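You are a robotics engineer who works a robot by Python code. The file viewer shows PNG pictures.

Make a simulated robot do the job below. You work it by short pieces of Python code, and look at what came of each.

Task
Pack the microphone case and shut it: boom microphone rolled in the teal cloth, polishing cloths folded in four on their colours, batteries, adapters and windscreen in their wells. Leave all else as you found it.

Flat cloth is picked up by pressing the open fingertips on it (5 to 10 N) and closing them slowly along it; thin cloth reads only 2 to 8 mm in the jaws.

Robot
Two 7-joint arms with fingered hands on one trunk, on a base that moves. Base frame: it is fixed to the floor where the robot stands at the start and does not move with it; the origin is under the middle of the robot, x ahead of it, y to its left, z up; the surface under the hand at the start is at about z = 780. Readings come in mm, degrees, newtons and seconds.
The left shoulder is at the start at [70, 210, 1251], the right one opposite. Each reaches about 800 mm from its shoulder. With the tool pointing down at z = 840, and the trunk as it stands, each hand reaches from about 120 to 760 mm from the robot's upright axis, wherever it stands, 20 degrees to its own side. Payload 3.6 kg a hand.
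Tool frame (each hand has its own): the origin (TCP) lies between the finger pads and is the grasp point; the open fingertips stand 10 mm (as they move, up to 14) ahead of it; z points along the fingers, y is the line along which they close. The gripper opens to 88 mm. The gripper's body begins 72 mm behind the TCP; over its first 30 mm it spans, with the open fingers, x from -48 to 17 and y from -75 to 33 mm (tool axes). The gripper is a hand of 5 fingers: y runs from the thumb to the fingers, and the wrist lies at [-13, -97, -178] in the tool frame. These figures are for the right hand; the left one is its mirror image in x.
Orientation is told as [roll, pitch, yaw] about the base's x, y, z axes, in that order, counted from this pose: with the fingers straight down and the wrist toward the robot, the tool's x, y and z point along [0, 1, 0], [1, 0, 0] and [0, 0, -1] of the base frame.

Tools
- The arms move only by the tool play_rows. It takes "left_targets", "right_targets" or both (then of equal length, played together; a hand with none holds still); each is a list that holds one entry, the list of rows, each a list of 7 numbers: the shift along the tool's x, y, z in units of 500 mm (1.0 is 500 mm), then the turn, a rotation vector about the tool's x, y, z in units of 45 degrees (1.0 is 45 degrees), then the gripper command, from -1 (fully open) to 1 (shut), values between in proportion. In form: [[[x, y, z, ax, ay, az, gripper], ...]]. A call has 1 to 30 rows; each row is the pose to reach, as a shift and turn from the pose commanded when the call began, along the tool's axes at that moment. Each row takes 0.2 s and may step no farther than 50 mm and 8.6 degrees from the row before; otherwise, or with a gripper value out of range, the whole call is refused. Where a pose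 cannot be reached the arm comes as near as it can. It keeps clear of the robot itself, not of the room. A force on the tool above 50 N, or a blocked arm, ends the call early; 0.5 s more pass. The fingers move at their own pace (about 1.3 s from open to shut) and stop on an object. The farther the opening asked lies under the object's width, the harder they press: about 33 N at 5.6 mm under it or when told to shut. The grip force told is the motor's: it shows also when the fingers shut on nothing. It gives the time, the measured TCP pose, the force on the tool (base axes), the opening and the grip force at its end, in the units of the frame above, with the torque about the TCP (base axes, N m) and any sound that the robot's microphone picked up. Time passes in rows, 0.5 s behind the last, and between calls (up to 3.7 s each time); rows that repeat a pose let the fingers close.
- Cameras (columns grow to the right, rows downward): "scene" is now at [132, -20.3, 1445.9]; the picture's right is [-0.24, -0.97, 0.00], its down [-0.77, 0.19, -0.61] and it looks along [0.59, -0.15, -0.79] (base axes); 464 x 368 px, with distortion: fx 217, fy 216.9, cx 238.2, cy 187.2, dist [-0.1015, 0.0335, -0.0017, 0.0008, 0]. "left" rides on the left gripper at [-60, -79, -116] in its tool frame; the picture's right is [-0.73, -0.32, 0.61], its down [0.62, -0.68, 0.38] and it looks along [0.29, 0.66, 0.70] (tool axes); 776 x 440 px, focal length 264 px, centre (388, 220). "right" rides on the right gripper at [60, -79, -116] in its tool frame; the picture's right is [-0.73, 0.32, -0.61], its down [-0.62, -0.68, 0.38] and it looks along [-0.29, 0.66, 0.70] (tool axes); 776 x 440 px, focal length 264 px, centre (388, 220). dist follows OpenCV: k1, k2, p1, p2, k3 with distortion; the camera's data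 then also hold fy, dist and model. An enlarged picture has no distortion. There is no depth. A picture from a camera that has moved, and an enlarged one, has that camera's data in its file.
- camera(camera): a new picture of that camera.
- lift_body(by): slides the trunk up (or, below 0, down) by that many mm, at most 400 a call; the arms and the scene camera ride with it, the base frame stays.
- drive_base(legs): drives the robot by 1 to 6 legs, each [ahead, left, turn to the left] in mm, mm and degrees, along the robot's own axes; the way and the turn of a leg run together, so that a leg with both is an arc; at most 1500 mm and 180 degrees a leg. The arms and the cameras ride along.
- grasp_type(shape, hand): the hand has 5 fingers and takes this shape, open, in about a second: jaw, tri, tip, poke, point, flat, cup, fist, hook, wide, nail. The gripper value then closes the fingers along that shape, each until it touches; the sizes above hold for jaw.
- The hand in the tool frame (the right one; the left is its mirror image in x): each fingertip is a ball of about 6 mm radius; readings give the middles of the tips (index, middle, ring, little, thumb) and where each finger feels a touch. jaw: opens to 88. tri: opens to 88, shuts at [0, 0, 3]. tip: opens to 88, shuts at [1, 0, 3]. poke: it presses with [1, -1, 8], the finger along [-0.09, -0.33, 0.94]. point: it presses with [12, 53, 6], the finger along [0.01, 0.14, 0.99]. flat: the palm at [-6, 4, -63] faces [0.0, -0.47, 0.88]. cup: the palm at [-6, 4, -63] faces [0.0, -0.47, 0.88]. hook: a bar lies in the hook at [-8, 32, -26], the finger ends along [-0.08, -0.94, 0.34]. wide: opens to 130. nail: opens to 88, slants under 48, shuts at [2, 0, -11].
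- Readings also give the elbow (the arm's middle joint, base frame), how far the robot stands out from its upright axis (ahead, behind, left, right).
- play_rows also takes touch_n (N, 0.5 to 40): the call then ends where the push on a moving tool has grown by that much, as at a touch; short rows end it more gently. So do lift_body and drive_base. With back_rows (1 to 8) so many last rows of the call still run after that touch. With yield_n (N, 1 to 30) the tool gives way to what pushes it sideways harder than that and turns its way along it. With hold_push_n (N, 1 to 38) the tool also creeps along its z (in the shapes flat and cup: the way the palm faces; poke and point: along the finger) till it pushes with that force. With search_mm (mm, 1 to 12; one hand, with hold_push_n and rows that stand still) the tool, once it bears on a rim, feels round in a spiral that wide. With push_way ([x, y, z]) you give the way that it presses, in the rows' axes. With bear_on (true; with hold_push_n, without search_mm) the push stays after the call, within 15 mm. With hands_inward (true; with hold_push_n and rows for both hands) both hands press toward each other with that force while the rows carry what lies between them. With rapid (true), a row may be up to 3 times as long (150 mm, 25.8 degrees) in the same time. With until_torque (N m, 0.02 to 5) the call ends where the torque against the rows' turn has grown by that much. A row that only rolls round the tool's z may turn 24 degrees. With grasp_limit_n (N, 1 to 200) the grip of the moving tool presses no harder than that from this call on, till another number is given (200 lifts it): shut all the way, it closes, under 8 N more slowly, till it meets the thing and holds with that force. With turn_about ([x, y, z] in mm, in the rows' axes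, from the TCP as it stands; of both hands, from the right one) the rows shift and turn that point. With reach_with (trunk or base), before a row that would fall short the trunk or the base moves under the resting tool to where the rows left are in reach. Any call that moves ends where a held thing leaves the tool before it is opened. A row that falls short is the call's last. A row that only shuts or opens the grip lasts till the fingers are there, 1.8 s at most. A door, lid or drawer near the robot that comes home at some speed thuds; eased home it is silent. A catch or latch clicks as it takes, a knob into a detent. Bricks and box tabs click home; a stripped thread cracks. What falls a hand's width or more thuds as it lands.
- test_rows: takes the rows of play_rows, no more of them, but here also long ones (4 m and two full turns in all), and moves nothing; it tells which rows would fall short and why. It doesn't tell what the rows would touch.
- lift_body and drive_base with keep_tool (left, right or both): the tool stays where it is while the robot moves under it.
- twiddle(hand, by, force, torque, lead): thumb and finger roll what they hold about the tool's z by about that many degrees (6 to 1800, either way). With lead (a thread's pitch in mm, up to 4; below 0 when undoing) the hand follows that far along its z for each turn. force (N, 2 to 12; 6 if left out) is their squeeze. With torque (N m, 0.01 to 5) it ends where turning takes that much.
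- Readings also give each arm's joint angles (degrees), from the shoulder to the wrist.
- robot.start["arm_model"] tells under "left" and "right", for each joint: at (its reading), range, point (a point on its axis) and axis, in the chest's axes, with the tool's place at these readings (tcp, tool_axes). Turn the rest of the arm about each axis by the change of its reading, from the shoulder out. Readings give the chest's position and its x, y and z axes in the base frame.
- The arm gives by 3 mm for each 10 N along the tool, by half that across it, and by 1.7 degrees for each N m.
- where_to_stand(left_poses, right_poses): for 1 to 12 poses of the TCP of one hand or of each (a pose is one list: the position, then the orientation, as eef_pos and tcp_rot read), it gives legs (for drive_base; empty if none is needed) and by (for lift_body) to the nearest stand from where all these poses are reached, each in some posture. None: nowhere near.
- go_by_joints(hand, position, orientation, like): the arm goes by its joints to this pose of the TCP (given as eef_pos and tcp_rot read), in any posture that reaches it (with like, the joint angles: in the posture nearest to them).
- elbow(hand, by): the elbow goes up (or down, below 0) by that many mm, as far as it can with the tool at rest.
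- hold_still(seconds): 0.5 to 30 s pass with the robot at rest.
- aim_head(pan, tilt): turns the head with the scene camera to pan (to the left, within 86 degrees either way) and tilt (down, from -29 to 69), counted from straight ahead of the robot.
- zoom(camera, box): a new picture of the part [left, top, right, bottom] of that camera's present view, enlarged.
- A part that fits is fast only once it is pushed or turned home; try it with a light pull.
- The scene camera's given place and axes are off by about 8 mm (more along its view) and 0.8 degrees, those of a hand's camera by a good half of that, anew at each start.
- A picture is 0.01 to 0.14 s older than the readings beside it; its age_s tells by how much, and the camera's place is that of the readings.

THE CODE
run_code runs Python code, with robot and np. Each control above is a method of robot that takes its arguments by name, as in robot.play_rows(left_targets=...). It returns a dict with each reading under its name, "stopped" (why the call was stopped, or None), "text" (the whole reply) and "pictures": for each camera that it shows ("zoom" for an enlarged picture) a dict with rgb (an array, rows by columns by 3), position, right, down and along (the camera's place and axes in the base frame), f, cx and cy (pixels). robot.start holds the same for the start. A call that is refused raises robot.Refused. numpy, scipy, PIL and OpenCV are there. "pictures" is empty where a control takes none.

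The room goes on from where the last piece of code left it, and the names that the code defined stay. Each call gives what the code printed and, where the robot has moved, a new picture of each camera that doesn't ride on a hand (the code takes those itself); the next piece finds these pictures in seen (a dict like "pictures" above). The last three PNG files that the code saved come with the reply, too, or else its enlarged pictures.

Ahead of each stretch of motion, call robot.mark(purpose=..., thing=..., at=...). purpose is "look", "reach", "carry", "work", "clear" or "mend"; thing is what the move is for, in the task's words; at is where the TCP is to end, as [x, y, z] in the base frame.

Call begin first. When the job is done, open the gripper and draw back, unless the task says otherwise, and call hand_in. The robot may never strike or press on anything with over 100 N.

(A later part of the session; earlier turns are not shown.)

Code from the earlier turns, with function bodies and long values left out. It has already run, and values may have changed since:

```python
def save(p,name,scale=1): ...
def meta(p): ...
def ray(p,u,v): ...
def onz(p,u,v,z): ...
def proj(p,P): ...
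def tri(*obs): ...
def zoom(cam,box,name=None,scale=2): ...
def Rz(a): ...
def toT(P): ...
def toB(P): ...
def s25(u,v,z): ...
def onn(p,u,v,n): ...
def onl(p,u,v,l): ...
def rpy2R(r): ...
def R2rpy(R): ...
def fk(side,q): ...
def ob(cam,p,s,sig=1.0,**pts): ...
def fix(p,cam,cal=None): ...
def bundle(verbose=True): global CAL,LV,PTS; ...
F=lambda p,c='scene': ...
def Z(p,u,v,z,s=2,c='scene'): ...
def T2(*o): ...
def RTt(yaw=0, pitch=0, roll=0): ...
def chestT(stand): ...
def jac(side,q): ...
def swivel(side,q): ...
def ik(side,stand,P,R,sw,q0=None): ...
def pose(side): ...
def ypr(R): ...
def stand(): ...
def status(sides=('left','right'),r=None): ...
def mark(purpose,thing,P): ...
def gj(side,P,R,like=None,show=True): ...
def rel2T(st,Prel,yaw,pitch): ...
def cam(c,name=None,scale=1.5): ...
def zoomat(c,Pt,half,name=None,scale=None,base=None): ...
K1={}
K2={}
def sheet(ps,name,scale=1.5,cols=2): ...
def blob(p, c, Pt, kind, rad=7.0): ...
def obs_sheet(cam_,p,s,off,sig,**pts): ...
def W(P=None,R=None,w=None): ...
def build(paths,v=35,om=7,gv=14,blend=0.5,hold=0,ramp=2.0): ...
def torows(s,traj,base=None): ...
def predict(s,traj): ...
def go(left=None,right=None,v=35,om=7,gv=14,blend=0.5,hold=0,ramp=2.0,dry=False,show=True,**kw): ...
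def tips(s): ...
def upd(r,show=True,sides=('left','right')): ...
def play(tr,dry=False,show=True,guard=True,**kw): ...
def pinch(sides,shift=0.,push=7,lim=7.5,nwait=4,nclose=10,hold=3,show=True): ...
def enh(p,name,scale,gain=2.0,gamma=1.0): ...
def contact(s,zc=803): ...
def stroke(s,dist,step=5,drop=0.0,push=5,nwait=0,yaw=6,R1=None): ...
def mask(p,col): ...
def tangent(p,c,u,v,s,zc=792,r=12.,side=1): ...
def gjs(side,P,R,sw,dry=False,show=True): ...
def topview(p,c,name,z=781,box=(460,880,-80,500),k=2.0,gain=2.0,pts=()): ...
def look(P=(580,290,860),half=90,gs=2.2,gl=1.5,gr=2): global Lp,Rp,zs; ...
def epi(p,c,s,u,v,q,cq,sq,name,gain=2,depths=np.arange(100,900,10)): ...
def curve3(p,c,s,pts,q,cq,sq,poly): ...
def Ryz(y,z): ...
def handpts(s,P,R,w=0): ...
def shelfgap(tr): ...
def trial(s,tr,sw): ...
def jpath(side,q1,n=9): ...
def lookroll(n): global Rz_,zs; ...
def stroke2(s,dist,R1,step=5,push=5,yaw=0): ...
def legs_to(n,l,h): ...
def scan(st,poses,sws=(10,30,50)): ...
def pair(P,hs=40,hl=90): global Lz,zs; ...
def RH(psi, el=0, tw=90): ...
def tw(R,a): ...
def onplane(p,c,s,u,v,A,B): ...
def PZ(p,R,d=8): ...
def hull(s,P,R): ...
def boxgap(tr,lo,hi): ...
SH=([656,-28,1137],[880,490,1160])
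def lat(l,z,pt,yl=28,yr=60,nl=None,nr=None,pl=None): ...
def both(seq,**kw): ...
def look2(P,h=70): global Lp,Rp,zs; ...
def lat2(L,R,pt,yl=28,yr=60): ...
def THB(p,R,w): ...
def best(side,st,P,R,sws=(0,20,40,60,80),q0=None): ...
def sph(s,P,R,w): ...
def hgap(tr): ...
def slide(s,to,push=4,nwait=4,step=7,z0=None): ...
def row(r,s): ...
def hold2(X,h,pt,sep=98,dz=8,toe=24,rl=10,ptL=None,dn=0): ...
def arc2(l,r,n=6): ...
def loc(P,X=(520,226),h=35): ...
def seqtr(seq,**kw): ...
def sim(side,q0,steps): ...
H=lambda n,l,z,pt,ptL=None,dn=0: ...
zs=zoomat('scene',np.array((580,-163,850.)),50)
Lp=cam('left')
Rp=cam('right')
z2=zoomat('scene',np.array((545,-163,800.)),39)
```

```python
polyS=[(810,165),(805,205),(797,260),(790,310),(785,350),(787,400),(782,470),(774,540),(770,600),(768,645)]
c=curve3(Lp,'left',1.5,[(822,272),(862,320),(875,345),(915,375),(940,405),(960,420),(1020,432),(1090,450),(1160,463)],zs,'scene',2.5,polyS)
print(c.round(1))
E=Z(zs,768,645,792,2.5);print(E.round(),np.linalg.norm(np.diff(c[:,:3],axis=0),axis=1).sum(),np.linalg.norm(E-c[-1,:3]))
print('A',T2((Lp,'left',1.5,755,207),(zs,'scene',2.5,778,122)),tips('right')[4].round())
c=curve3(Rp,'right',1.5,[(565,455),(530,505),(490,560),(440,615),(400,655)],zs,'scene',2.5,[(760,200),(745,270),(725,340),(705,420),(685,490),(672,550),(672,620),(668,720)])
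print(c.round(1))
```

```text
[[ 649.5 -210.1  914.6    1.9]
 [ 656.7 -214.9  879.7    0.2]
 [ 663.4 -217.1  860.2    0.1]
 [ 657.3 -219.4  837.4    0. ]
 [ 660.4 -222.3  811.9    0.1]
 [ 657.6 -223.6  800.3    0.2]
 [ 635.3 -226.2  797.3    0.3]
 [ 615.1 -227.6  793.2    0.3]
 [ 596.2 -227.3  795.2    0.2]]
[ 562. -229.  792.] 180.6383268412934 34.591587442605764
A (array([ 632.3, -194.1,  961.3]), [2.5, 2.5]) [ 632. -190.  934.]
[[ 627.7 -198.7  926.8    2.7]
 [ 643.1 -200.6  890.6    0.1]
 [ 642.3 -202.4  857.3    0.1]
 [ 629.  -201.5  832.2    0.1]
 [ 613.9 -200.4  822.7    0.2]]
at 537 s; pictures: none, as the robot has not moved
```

```python
mark('mend','yellow cloth',(470,-143,1095))
upd(robot.lift_body(by=75),show=False)
tr=seqtr([H(580,-142,1065,42,48),H(525,-143,1102,44,50),H(472,-143,1102,44,50),H(466,-143,1060,44,50)],v=24)
for s in tr:
    o=predict(s,tr[s]);print(s,'err',o[:,4].max().round(1),'q4max',o[:,8].max().round(),o[-1].round())
play(tr)
zs=zoomat('scene',np.array((500,-163,880.)),55);enh(zs,'s.png',2.5,1.4)
```

```text
left err 0.0 q4max 139.0 [ 138.  245. 1172.   30.    0.  -22.   44.  -48.  132.  -85.  -36.   96.]
right err 0.0 q4max 137.0 [ 248. -588. 1178.   49.    0.    9.   49.  -79.  130.  -67.  -48.   99.]
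 t=541.5 L P [ 464.   -96.  1071.5] ypr [-23.8  50.1  -0.2] w 0.7 gf 10.2 F [-0.6  0.1 -0.8] elb [ 141.  244. 1169.] sw 30 q [-22, 44, -49, 132, -85, -37, 97]
 t=541.5 R P [ 462.7 -190.  1058. ] ypr [23.8 44.1  9.8] w 3.8 gf 10.1 F [ 0.1  0.8 -0.3] elb [ 249. -589. 1179.] sw 49 q [9, 49, -80, 130, -68, -49, 98]
at 543 s; pictures: scene, s.png
```

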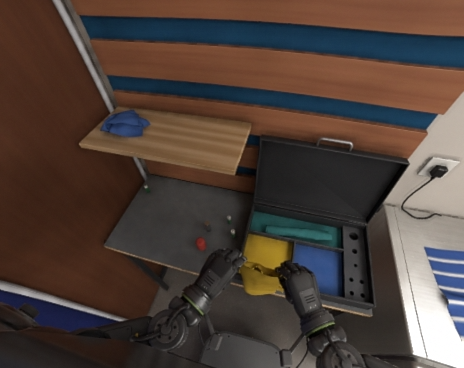

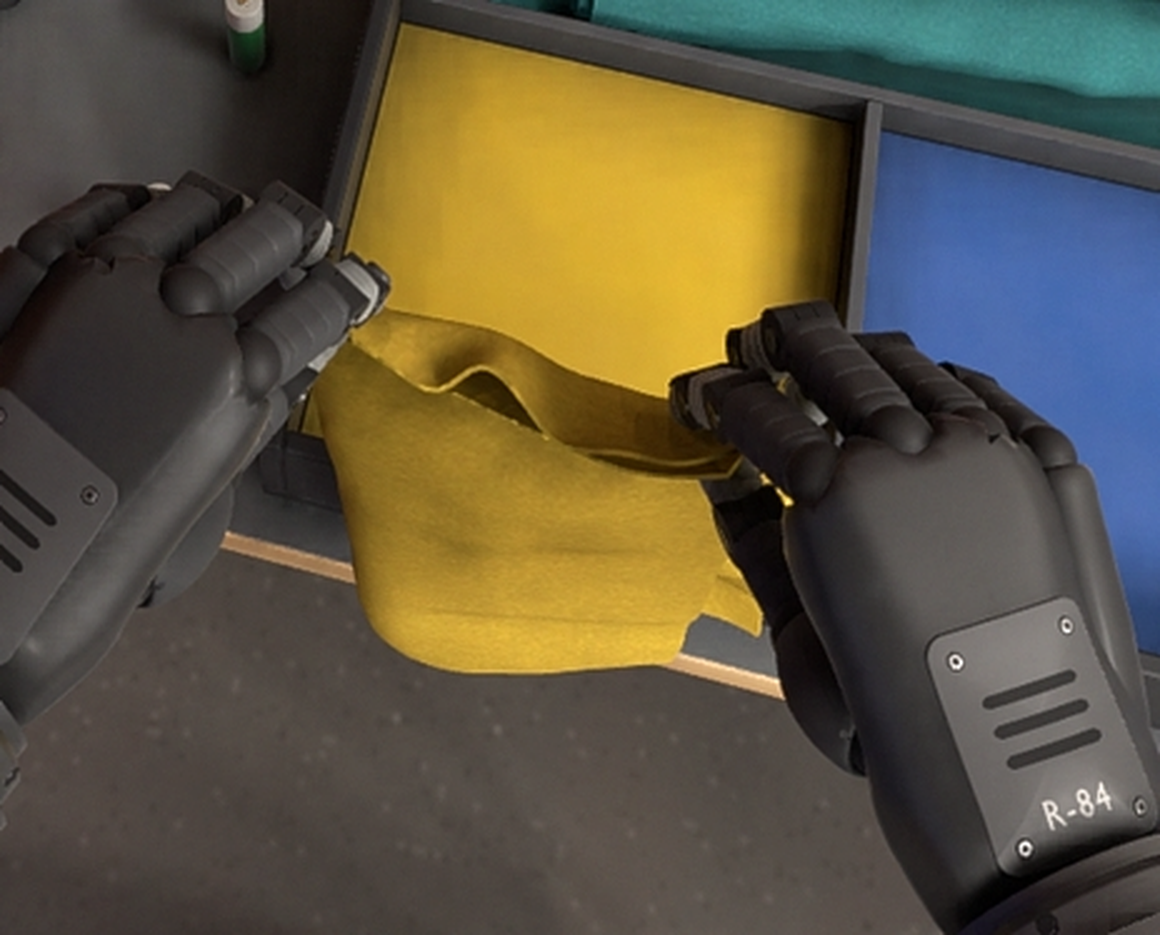

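```python
tr=seqtr([H(476,-143,1036,43,48),H(512,-143,1005,40,44),H(580,-143,962,34,37),H(650,-143,925,28,30),H(705,-143,898,24,25)],v=20)
for s in tr:
    o=predict(s,tr[s]);print(s,'err',o[:,4].max().round(1),o[-1].round())
print(hgap(tr))
mark('work','yellow cloth',(705,-143,898))
play(tr)
zs=zoomat('scene',np.array((590,-163,850.)),50);enh(zs,'s.png',2.5,1.5)
Lp=cam('left');enh(Lp,'l.png',1.5,1.1)
```

```text
left err 0.0 [ 356.  159. 1149.   59.    0.   28.   26.  -64.   75.  -24.  -21.   72.]
right err 0.0 [ 394. -467. 1168.   71.    0.   38.   23.  -80.   66.  -37.  -14.  103.]
(56, 16, (15, 15))
 t=546.7 L P [703.2 -95.3 907.7] ypr [-23.8  24.9   0.1] w 0.7 gf 10.6 F [-0.4 -1.4 -0.2] elb [ 359.  161. 1150.] sw 59 q [28, 27, -64, 76, -24, -21, 72]
 t=546.7 R P [ 703.6 -190.2  893.7] ypr [24.2 23.7 10.2] w 3.8 gf 10.0 F [0.9 1.7 0.3] elb [ 396. -471. 1167.] sw 70 q [38, 23, -79, 66, -35, -14, 101]
at 547 s; pictures: scene, s.png, l.png
```

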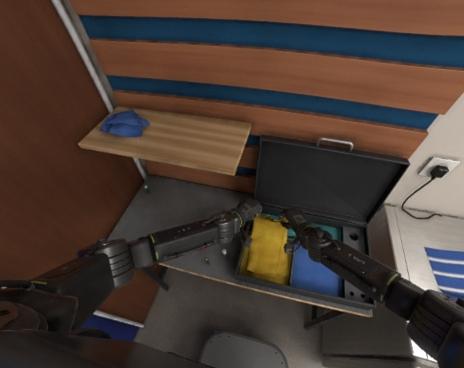

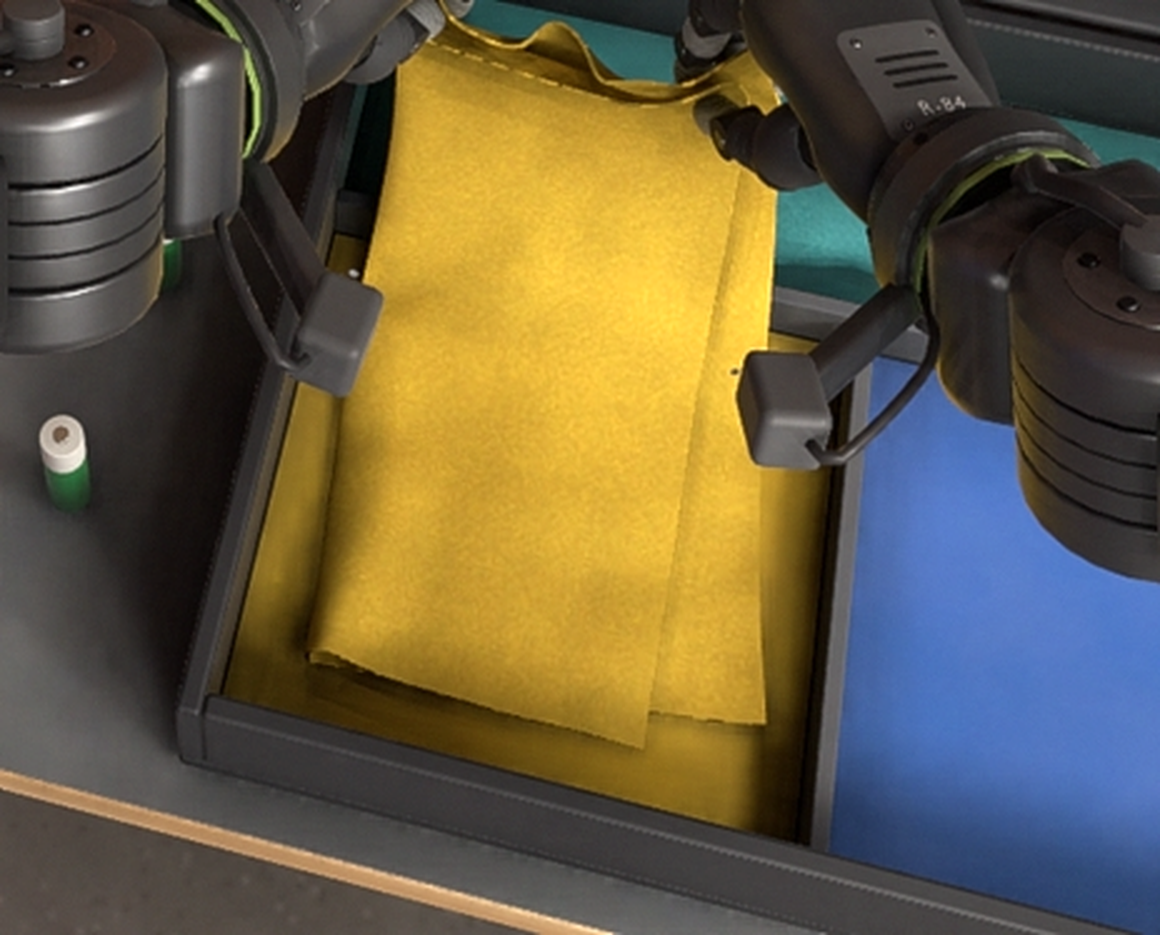

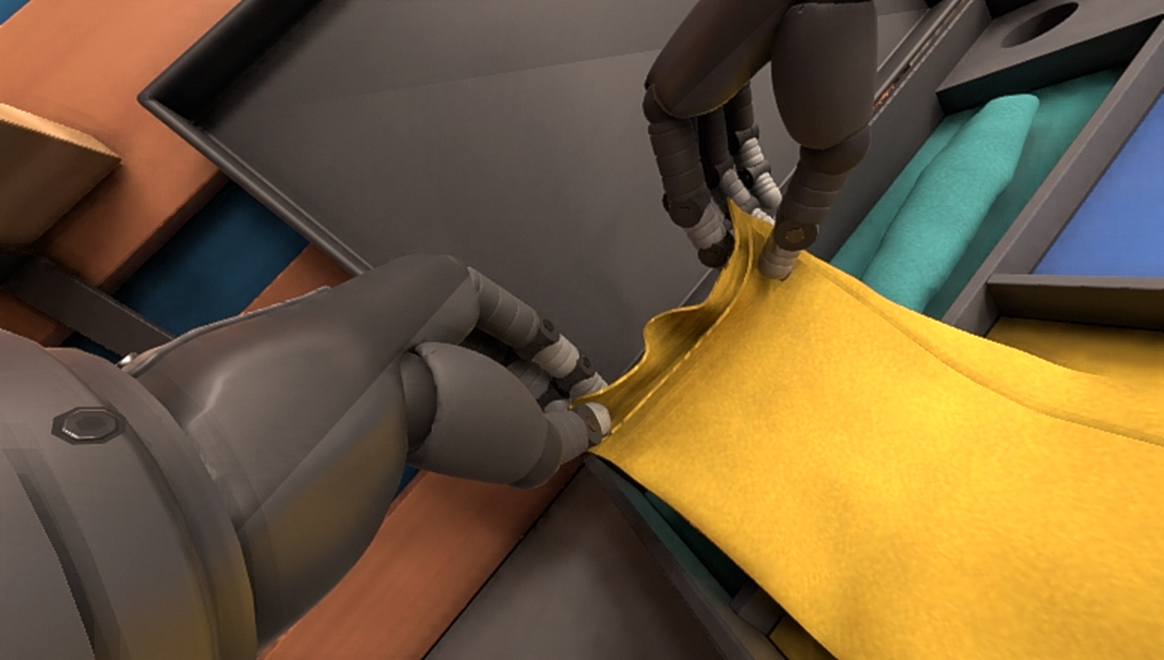

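```python
print('fold',Z(zs,310,658,798,2.5).round(),'C',Z(zs,644,749,794,2.5).round(),'B',Z(zs,766,724,792,2.5).round(),'mid fold',Z(zs,338,430,803,2.5).round(),'mid open',Z(zs,760,500,794,2.5).round())
print('bay corners',Z(zs,335,235,790,2.5).round(),Z(zs,225,695,790,2.5).round(),Z(zs,800,825,790,2.5).round())
print(tips('left')[4].round(),tips('right')[4].round())
```

```text
fold [525. -96. 798.] C [ 525. -201.  794.] B [ 542. -237.  792.] mid fold [597. -89. 803.] mid open [ 611. -227.  794.]
bay corners [671. -71. 790.] [510. -73. 790.] [ 516. -250.  790.]
[701. -97. 905.] [ 699. -191.  889.]
at 547 s; pictures: none, as the robot has not moved
```

```python
def bgap(tr,boxes):
    out={}
    for s in tr:
        g=[]
        for i,(P,R,w) in enumerate(tr[s]):
            X,r=sph(s,P,R,w)
            for j,(lo,hi) in enumerate(boxes):
                d=np.linalg.norm(np.maximum(0,np.maximum(np.array(lo)-X,X-np.array(hi))),axis=1)-r;g.append((round(d.min(),1),i,j,int(d.argmin())))
        out[s]=tuple(float(x) for x in min(g))
    return out
RIM=[((488,-525,780),(499,-62,838)),((488,-73,780),(790,-62,838)),((488,-525,780),(790,-513,838)),((498,-258,780),(675,-250,813)),((670,-440,780),(680,-70,813)),((498,-515,780),(780,-435,813))]
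def H2(n,l,z,pt,dz,dn,rL=0,rR=10,toe=24,sep=92,w=None):
    X=np.array([n,l,z],float);d=np.array([dn,np.sqrt(sep**2+14**2-dn**2-dz**2),dz])/2
    a=PZ(X+d,RTt(-toe,pt,rL),4);b=PZ(X-d,RTt(toe,pt,rR),4)
    return (a[0],a[1],w),(b[0],b[1],w)
seq=[H2(662,-147,908,24,14,-4,-3),H2(605,-153,868,20,8,-16,-10),H2(551,-158,826,14,1,-22,-16)]
tr=seqtr(seq,v=12)
print(bgap(tr,RIM),hgap(tr))
for s in tr:
    o=predict(s,tr[s]);print(s,'err',o[:,4].max().round(1),o[-1].round())
e=H2(551,-158,826,14,1,-22,-16,w=20);print(bgap({'left':[e[0]],'right':[e[1]]},RIM))
```

```text
{'left': (-1.5, 17.0, 1.0, 3.0), 'right': (19.5, 18.0, 3.0, 3.0)} (58, 0, (15, 15))
left err 0.0 [ 282.  189. 1133.   60.    0.   13.   33.  -66.   84.  -22.  -14.   78.]
right err 0.0 [ 339. -506. 1149.   72.    0.   28.   30.  -86.   82.  -32.  -27.   98.]
{'left': (2.7, 0.0, 1.0, 3.0), 'right': (21.3, 0.0, 0.0, 10.0)}
at 547 s; pictures: none, as the robot has not moved
```

```python
for rl in (-16,-24,-32):
    e=H2(551,-159,828,14,3,-22,rl,w=0);print(rl,bgap({'left':[e[0]],'right':[e[1]]},RIM))
seq=[H2(662,-147,908,24,14,-4,-8),H2(605,-154,870,20,9,-16,-20),H2(553,-159,829,14,3,-22,-28)]
tr=seqtr(seq,v=12)
g=bgap(tr,RIM);print(g,hgap(tr))
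o=predict('left',tr['left']);print(o[:,4].max(),o[-1].round())
if g['left'][0]>4:
    mark('work','yellow cloth',(553,-159,829))
    play(tr)
    zs=zoomat('scene',np.array((590,-163,820.)),42);enh(zs,'s.png',2.5,1.5)
    Lp=cam('left');enh(Lp,'l.png',1.5,1.2);Rp=cam('right');enh(Rp,'r.png',1.5,1.2)
```

```text
-16 {'left': (-0.2, 0.0, 1.0, 3.0), 'right': (19.9, 0.0, 3.0, 3.0)}
-24 {'left': (-0.0, 0.0, 1.0, 3.0), 'right': (19.9, 0.0, 3.0, 3.0)}
-32 {'left': (-0.2, 0.0, 1.0, 7.0), 'right': (19.9, 0.0, 3.0, 3.0)}
{'left': (-0.8, 15.0, 1.0, 3.0), 'right': (20.8, 17.0, 3.0, 3.0)} (58, 0, (5, 5))
9.997042360066009e-06 [ 295.  194. 1139.   68.    0.   16.   34.  -68.   78.  -14.    1.   80.]
at 547 s; pictures: none, as the robot has not moved
```

```python
def H3(n,l,z,pt,dz,dn,yL=-24,rL=0,w=None,yR=24,rR=10,sep=92):
    X=np.array([n,l,z],float);d=np.array([dn,np.sqrt(sep**2+14**2-dn**2-dz**2),dz])/2
    a=PZ(X+d,RTt(yL,pt,rL),4);b=PZ(X-d,RTt(yR,pt,rR),4)
    return (a[0],a[1],w),(b[0],b[1],w)
for yl,rl in ((-35,0),(-45,0),(-45,-8),(-55,0)):
    e=H3(553,-159,829,16,3,-22,yl,rl,w=0);print(yl,rl,bgap({'left':[e[0]]},RIM))
seq=[H3(662,-147,908,24,14,-4,-30),H3(605,-154,870,20,9,-16,-40),H3(553,-159,829,16,3,-22,-48,-3)]
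tr=seqtr(seq,v=12)
g=bgap(tr,RIM);print(g,hgap(tr))
o=predict('left',tr['left']);print(o[:,4].max(),o[-1].round())
if g['left'][0]>3:
    mark('work','yellow cloth',(553,-159,829))
    play(tr)
    zs=zoomat('scene',np.array((590,-163,820.)),42);enh(zs,'s.png',2.5,1.5)
    Lp=cam('left');enh(Lp,'l.png',1.5,1.2);Rp=cam('right');enh(Rp,'r.png',1.5,1.2)
```

```text
-35 0 {'left': (8.6, 0.0, 1.0, 3.0)}
-45 0 {'left': (12.4, 0.0, 1.0, 3.0)}
-45 -8 {'left': (10.1, 0.0, 1.0, 3.0)}
-55 0 {'left': (10.7, 0.0, 1.0, 10.0)}
{'left': (11.4, 17.0, 1.0, 10.0), 'right': (20.9, 17.0, 3.0, 3.0)} (50, 15, (5, 5))
5.007853264393957e-06 [ 327.  201. 1156.   75.    0.   25.   36.  -81.   83.  -20.   -8.   65.]
 t=550.7 L P [ 541.4 -112.7  835.4] ypr [-48.   16.2  -2.9] w 0.7 gf 10.3 F [ 0.8 -1.3  0.4] elb [ 330.  199. 1157.] sw 75 q [24, 35, -80, 83, -19, -8, 63]
 t=550.7 R P [ 562.9 -204.5  830.3] ypr [23.8 16.3 10.1] w 3.8 gf 10.0 F [-0.4  1.9 -0.9] elb [ 332. -509. 1146.] sw 70 q [25, 30, -84, 80, -39, -26, 102]
at 551 s; pictures: scene, s.png, l.png, r.png
```

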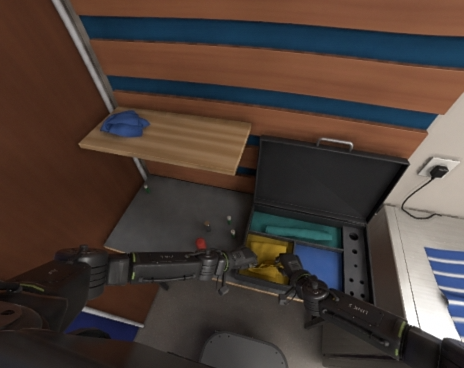

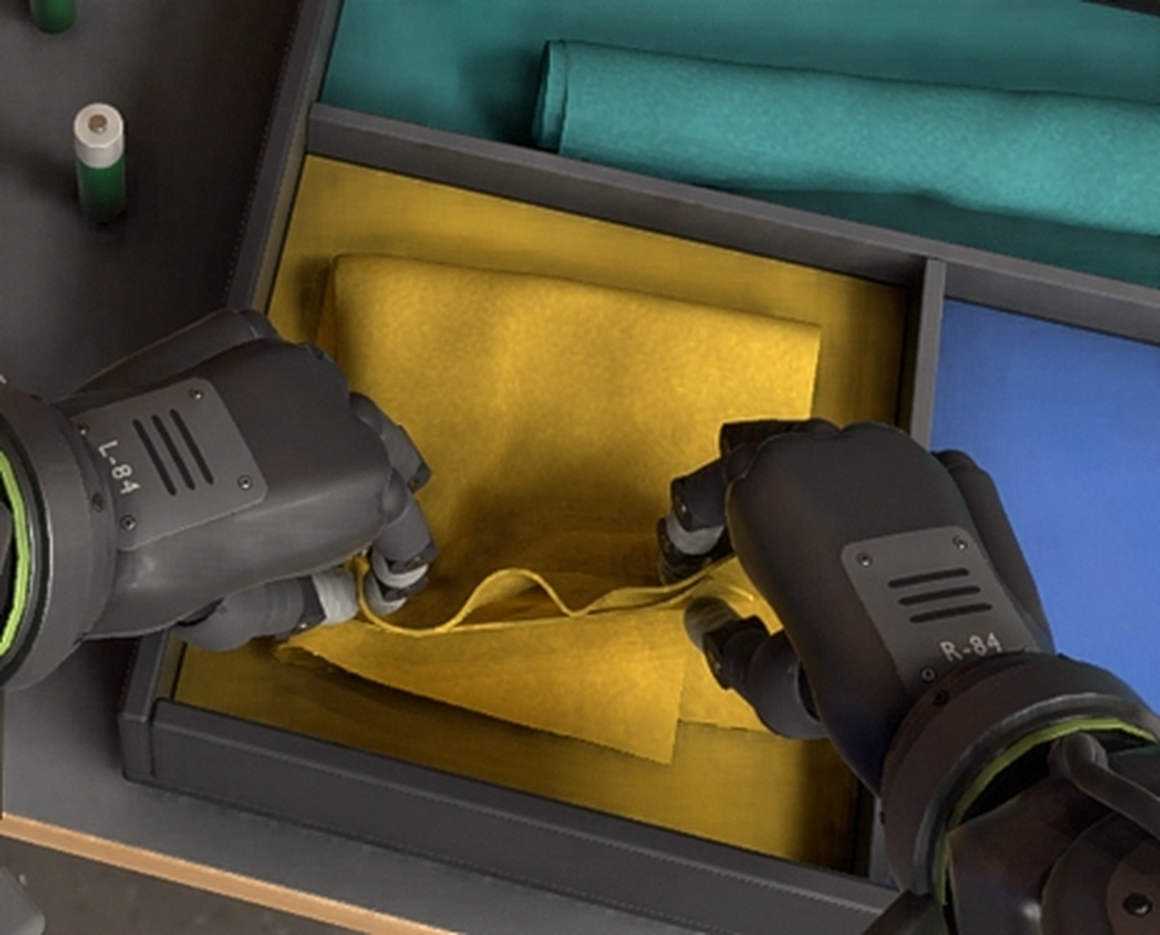

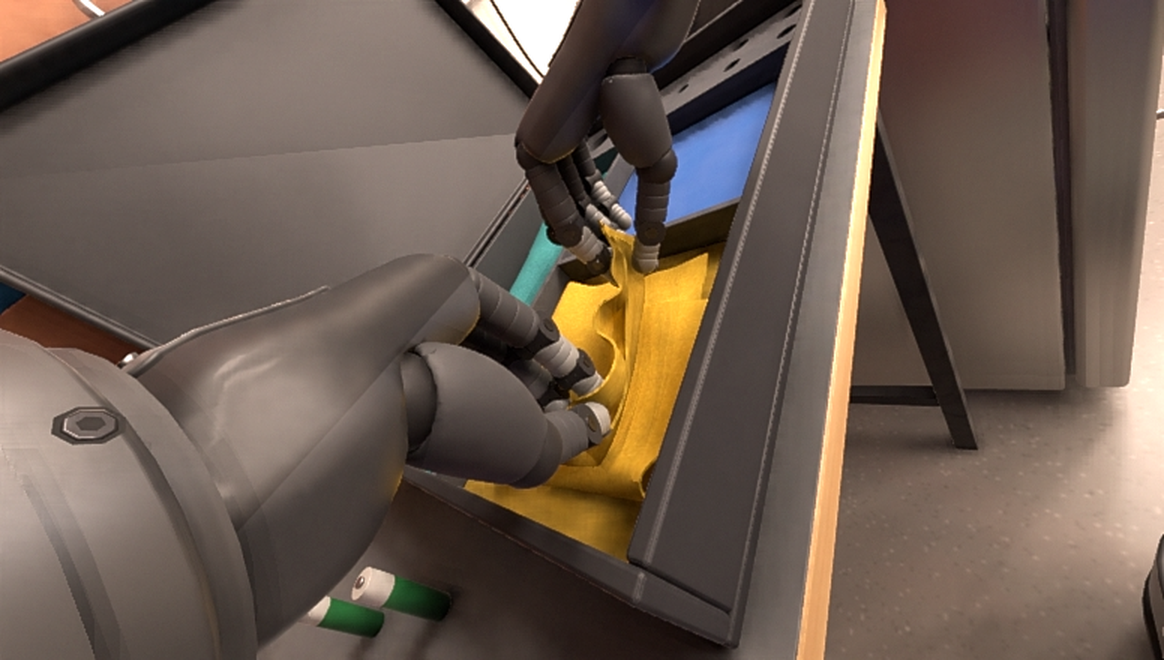

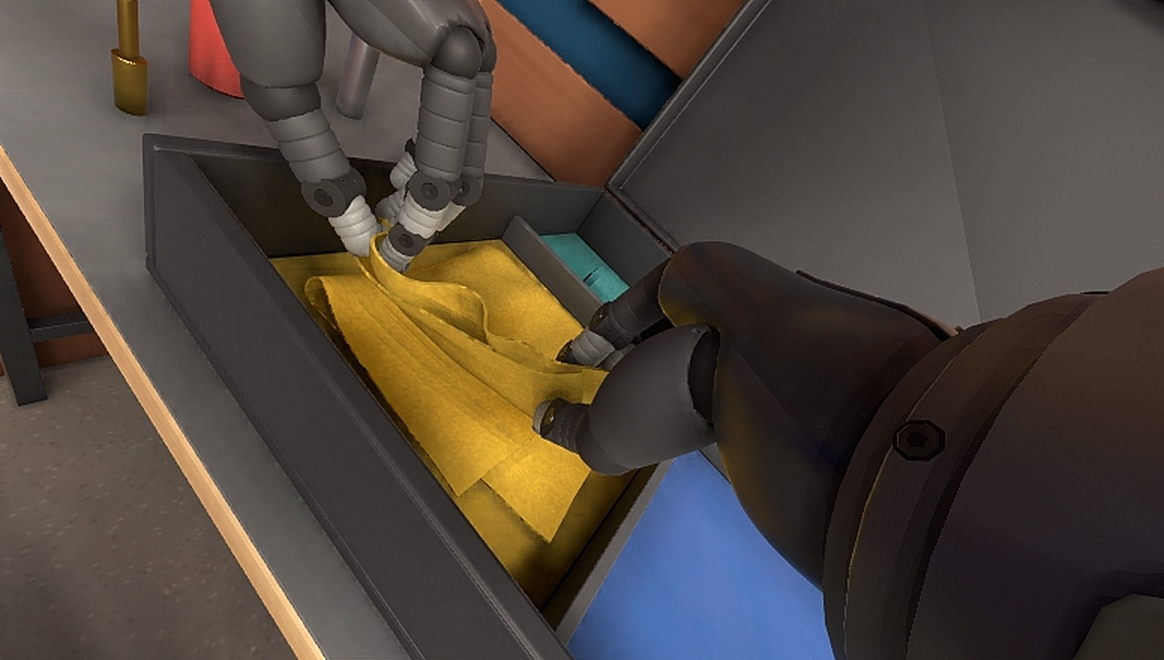

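```python
PL,RL=pose('left');PR,RR=pose('right')
mark('clear','yellow cloth',PL+[-10,20,90])
tr=build({'left':[W(PL+[-2,0,-2],RL,14),W(PL+[-6,4,22],RL,16),W(PL+[-10,20,90],RL,20)],'right':[W(PR+[-4,0,-3],RR,22),W(PR+[-14,-8,16],RR,30),W(PR+[-22,-30,90],RR,30)]},v=[10,14,28],gv=7)
print(bgap(tr,RIM))
play(tr)
zs=zoomat('scene',np.array((585,-163,800.)),40);enh(zs,'s.png',2.5,1.5)
Lp=cam('left');enh(Lp,'l.png',1.5,1.2);Rp=cam('right');enh(Rp,'r.png',1.5,1.2)
```

```text
{'left': (9.4, 3.0, 1.0, 10.0), 'right': (16.0, 4.0, 0.0, 10.0)}
 t=553.4 L P [531.9 -91.6 924.9] ypr [-48.2  16.   -2.9] w 17.3 gf 0.0 F [-1.7 -0.4  0.6] elb [ 346.  257. 1217.] sw 87 q [37, 49, -91, 106, -10, -19, 64]
 t=553.4 R P [ 542.4 -234.9  921.2] ypr [23.8 16.2 10. ] w 29.5 gf 0.1 F [ 0.1 -0.2  0.5] elb [ 337. -572. 1194.] sw 79 q [32, 46, -89, 107, -24, -36, 92]
at 553 s; pictures: scene, s.png, l.png, r.png
```

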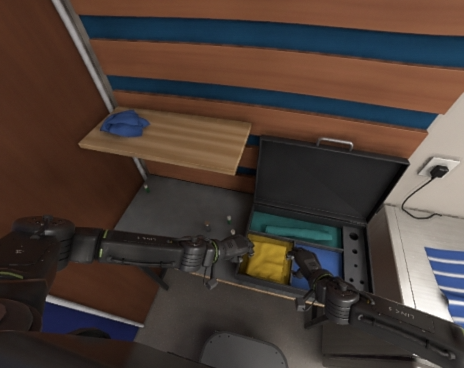

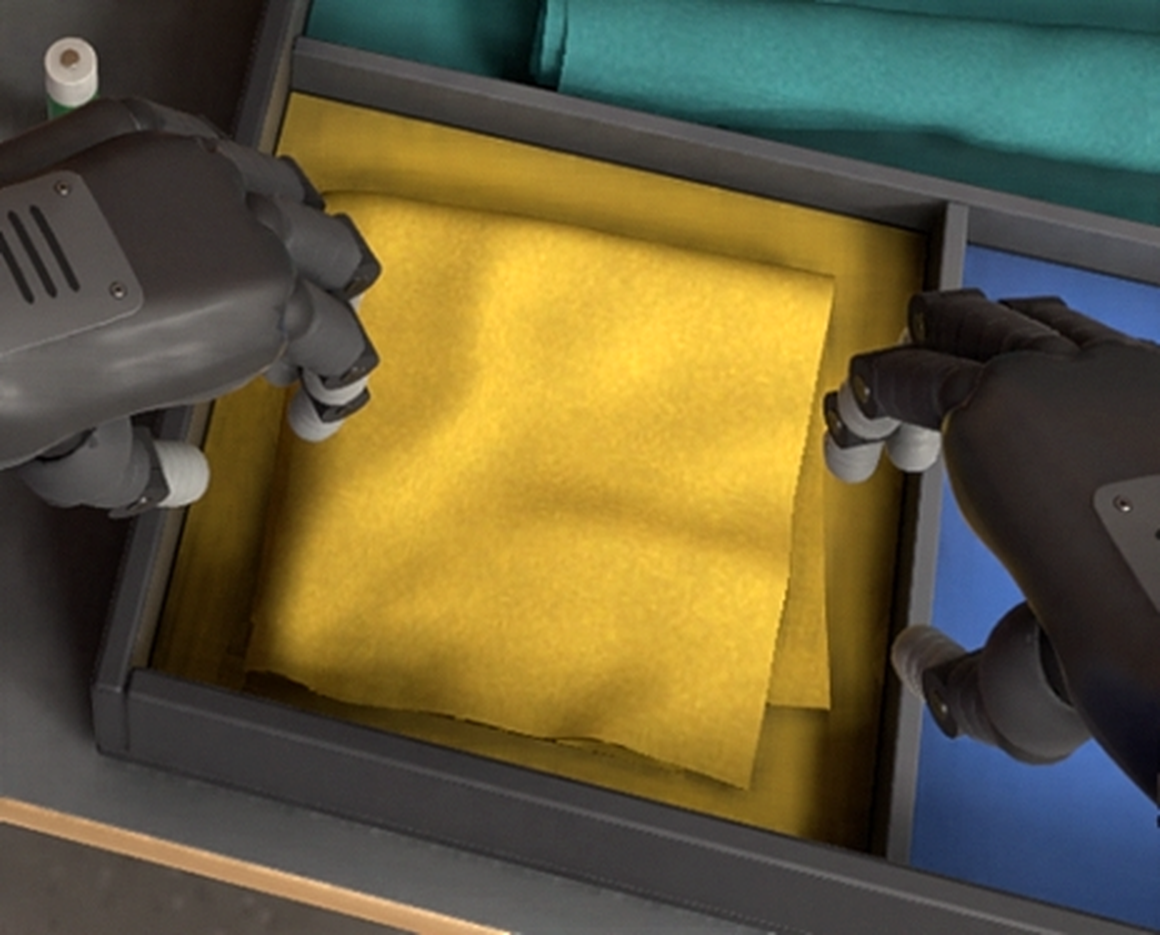

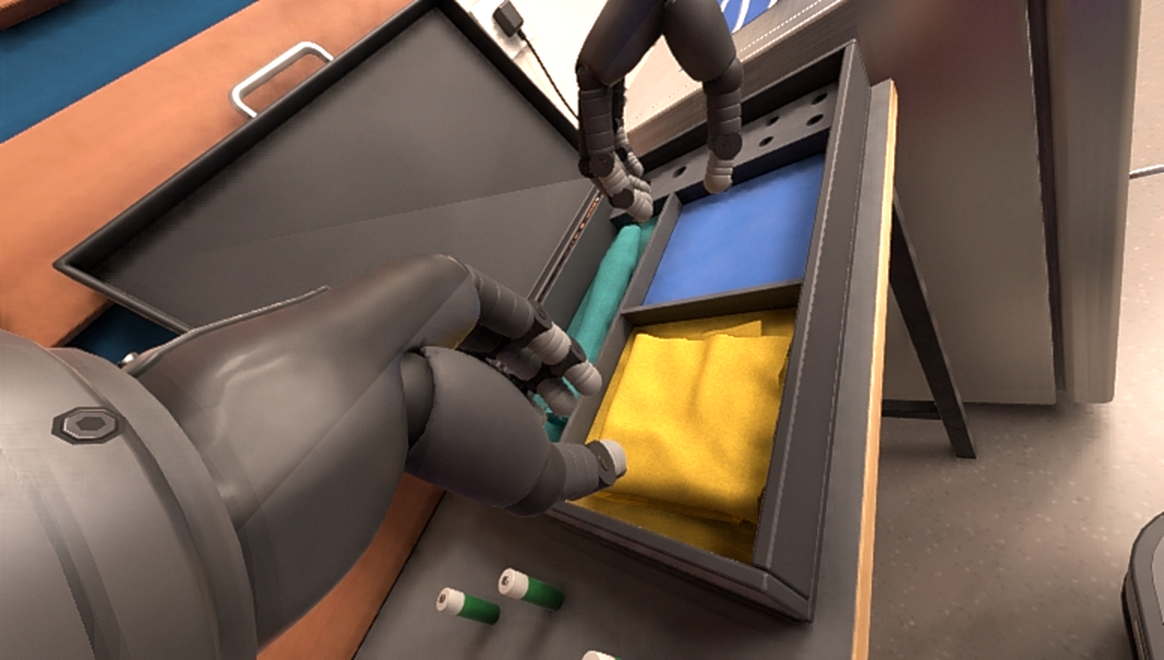

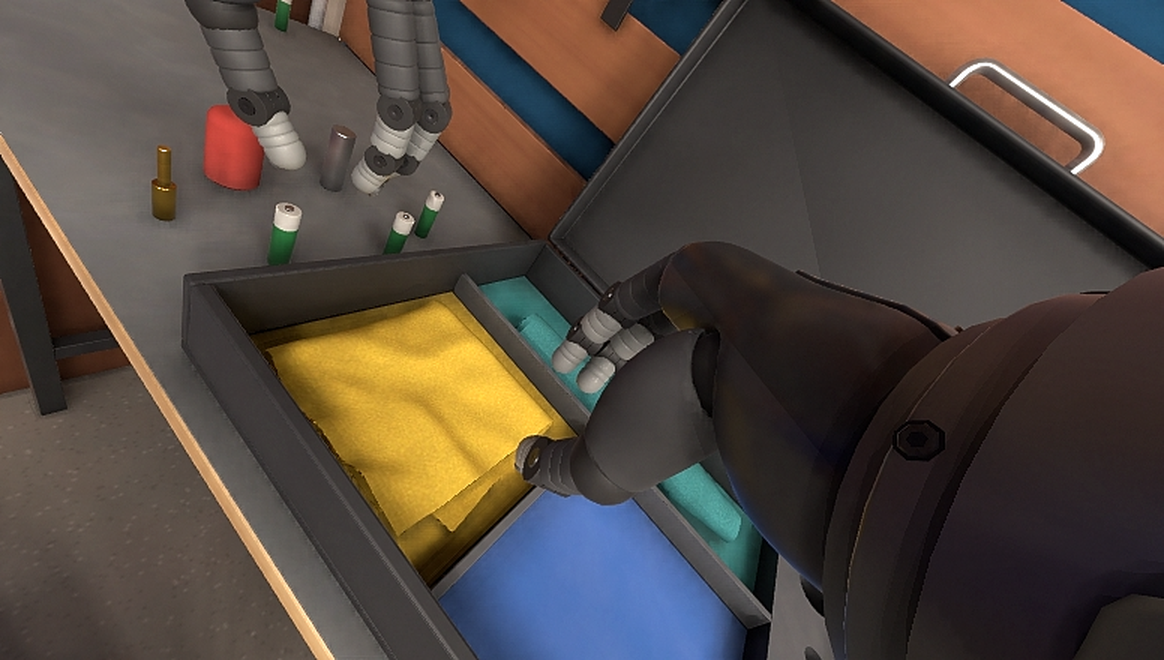

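```python
print('A',Z(zs,748,788,803,2.5).round(),'B',Z(zs,830,709,792,2.5).round(),'foldR',Z(zs,834,278,800,2.5).round(),'M',Z(zs,250,672,803,2.5).round())
B0=zoomat('scene',np.array((760,370,1175.)),39);enh(B0,'s.png',2.5,1.9)
print(B0['position'],toT(B0['position']))
enh(K1['blue'],'l.png',2.5,1.9);enh(K2['blue'],'r.png',2.5,1.9)
print(toT(K1['blue']['position']),toT(K2['blue']['position']))
```

```text
A [ 515. -218.  803.] B [ 541. -237.  792.] foldR [ 649. -224.  800.] M [512. -97. 803.]
[ 212.5 -225.8 1591.4] [ 273.7 -145.7 1591.4]
[ 129.9   22.5 1496.5] [ 362.1   48.  1496.3]
at 553 s; pictures: s.png, l.png, r.png
```

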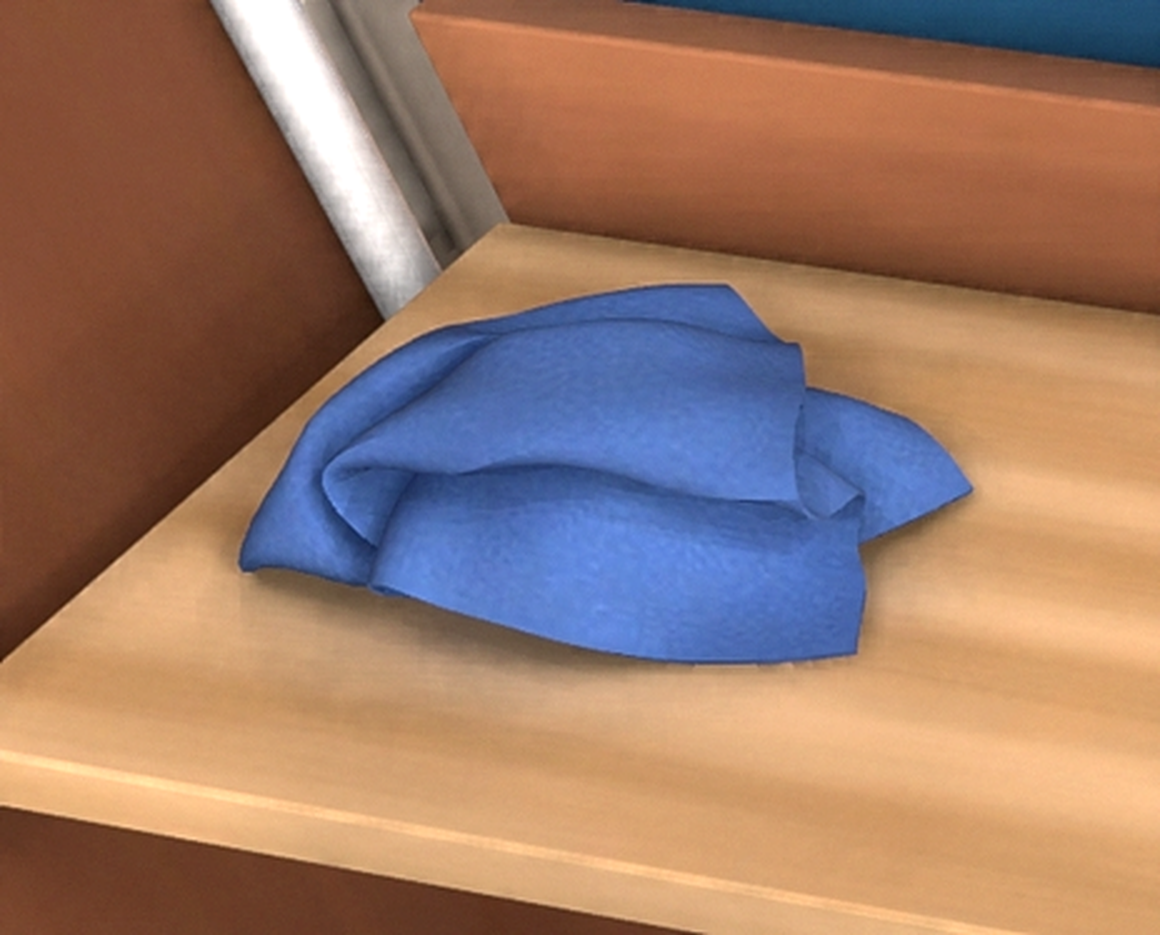

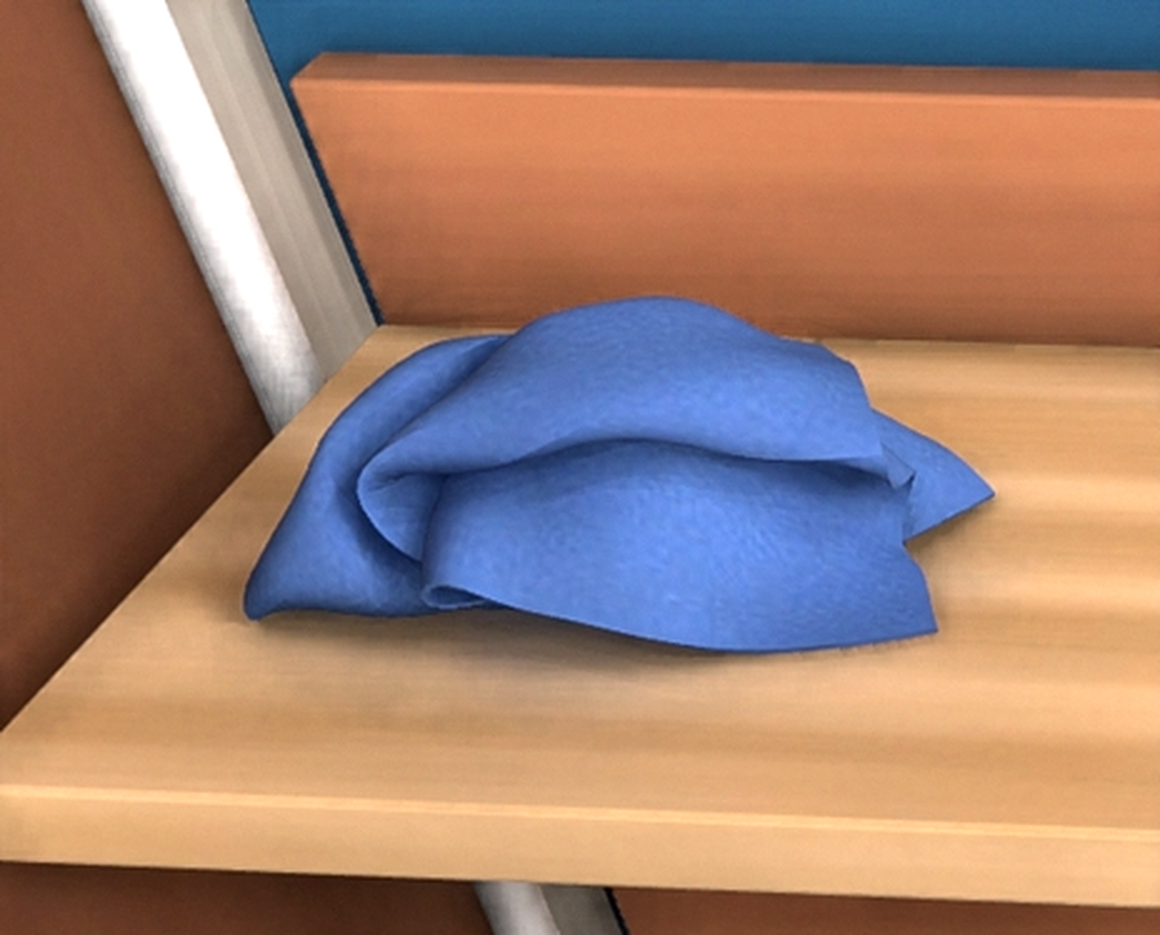

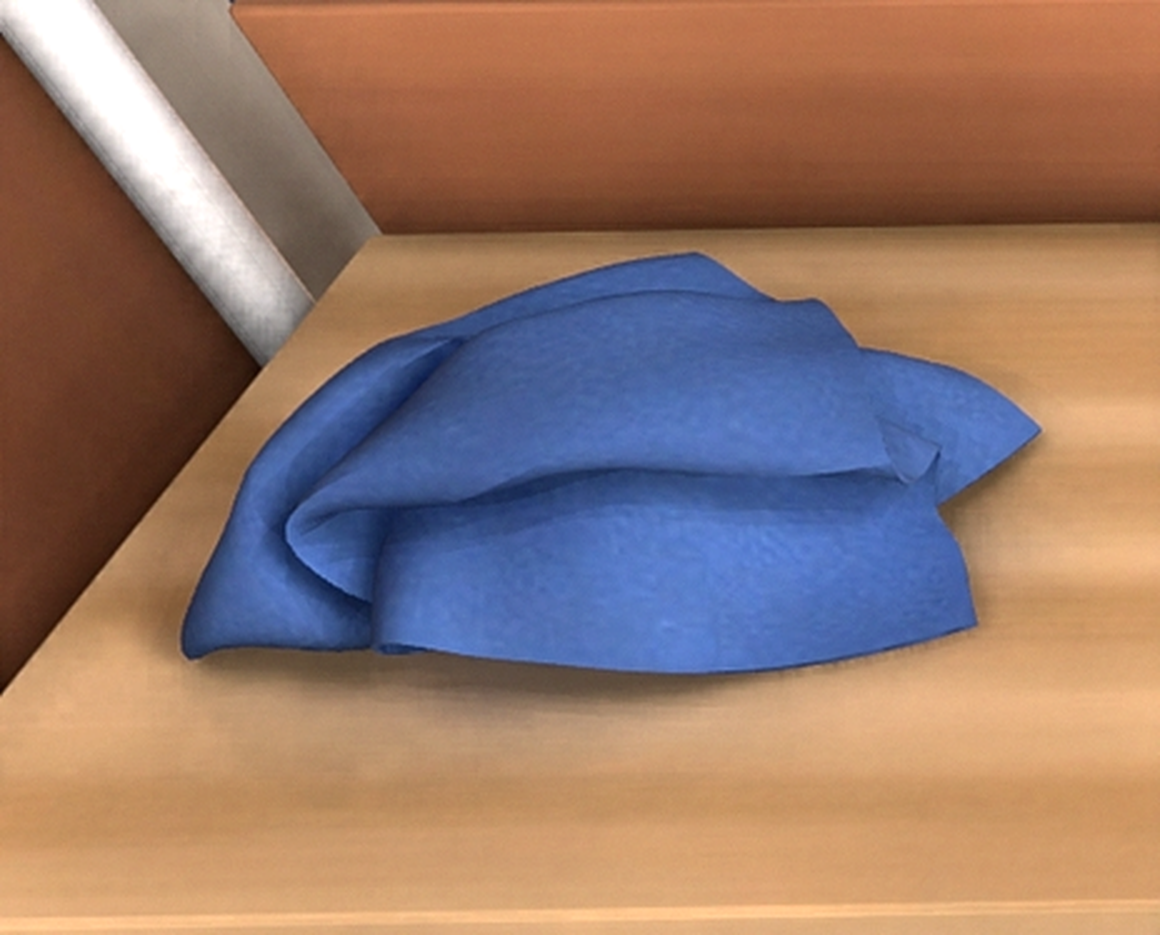

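```python
k1,k2=K1['blue'],K2['blue']
for nm,a,b,c_ in (('F',(857,654),(937,630),(977,624)),('G',(972,488),(995,494),(1042,429)),('loop',(381,590),(440,595),(392,648)),('left',(243,570),(253,619),(193,658)),('topfold',(797,499),(882,455),(887,467)),('kink',(864,494),(915,472),(940,448))):
    X,e=T2((B0,'scene',2.5,*a),(k1,'scene',2.5,*b),(k2,'scene',2.5,*c_));print(nm,X.round(1),e)
topview(k2,'scene','t.png',z=1162,box=(640,890,220,500),k=3.5,gain=1.9)
print(curve3(k2,'scene',2.5,[(900,648),(820,666),(720,673),(620,671),(520,660),(440,648)],k1,'scene',2.5,[(937,630),(860,644),(780,651),(720,649),(640,634),(560,614),(500,600),(450,587)]).round(1))
```

```text
F [ 730.9  292.6 1160.7] [0.8, 0.3, 0.6]
G [ 793.1  297.3 1161.3] [0.4, 0.2, 0.6]
loop [ 707.7  390.5 1177.8] [0.6, 0.2, 0.7]
left [ 721.7  445.9 1163.4] [0.5, 0.3, 0.7]
topfold [ 738.4  297.5 1195.5] [0.3, 0.2, 0.4]
kink [ 763.2  301.9 1179.9] [0.9, 0.4, 0.5]
[[ 725.   306.4 1160.8    0.1]
 [ 718.9  319.8 1162.     0.1]
 [ 715.8  338.  1163.3    0.1]
 [ 710.3  352.2 1169.5    0.1]
 [ 708.5  368.2 1174.4    0. ]
 [ 709.4  382.6 1177.     0.1]]
at 553 s; pictures: t.png
```

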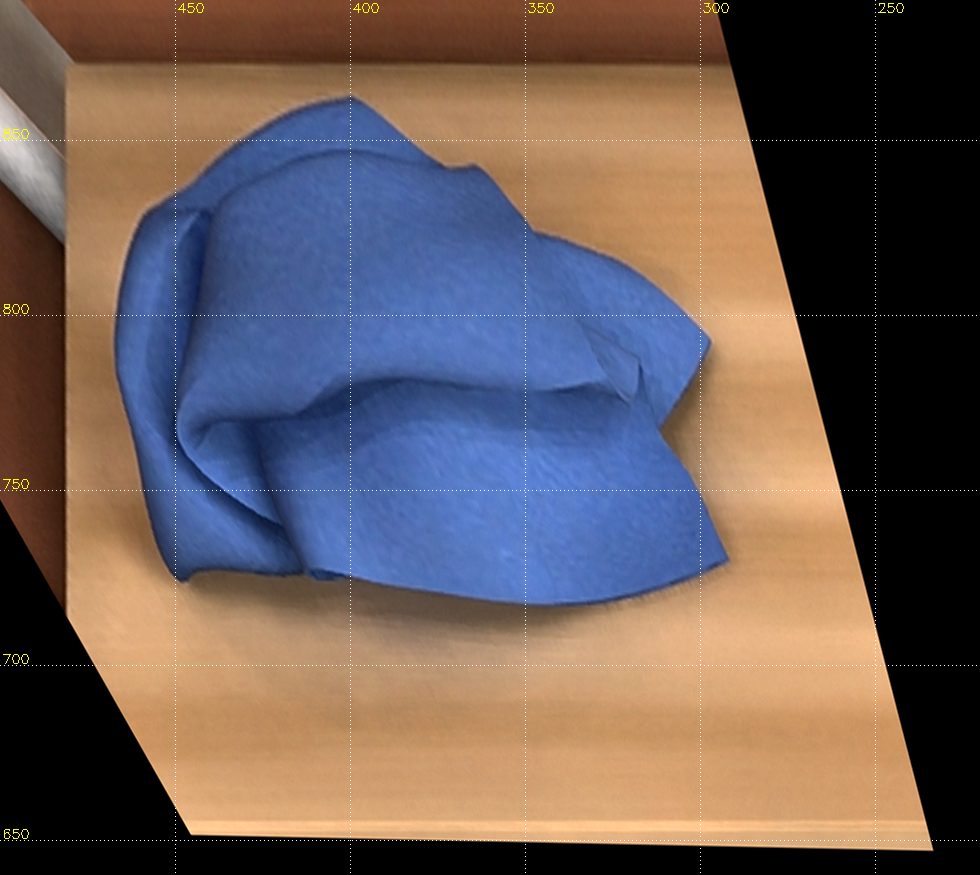

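```python
print(curve3(k1,'scene',2.5,[(934,608),(930,585),(916,562),(903,545),(905,515),(910,490)],B0,'scene',2.5,[(857,654),(862,625),(866,595),(862,565),(858,545),(861,520),(864,494)]).round(1))
print(curve3(k2,'scene',2.5,[(973,597),(968,570),(958,543),(945,520),(935,495),(937,470)],B0,'scene',2.5,[(857,654),(862,625),(866,595),(862,565),(858,545),(861,520),(864,494)]).round(1))
zr=zoomat('right',np.array((750,330,1175.)),65);enh(zr,'r.png',1.5,1.6)
print(SH)
```

```text
[[ 740.   296.1 1161.2    0. ]
 [ 747.2  298.8 1162.6    0. ]
 [ 756.1  304.6 1163.3    0.1]
 [ 762.9  309.6 1163.6    0.1]
 [ 766.3  308.7 1168.8    0.1]
 [ 767.   306.2 1174.3    0. ]]
[[ 739.6  295.9 1161.1    0.1]
 [ 746.4  298.5 1162.5    0.1]
 [ 751.7  301.1 1165.1    0.1]
 [ 758.1  305.4 1166.     0. ]
 [ 766.6  310.3 1165.7    0.1]
 [ 767.1  307.5 1171.9    0. ]]
([656, -28, 1137], [880, 490, 1160])
at 553 s; pictures: r.png
```

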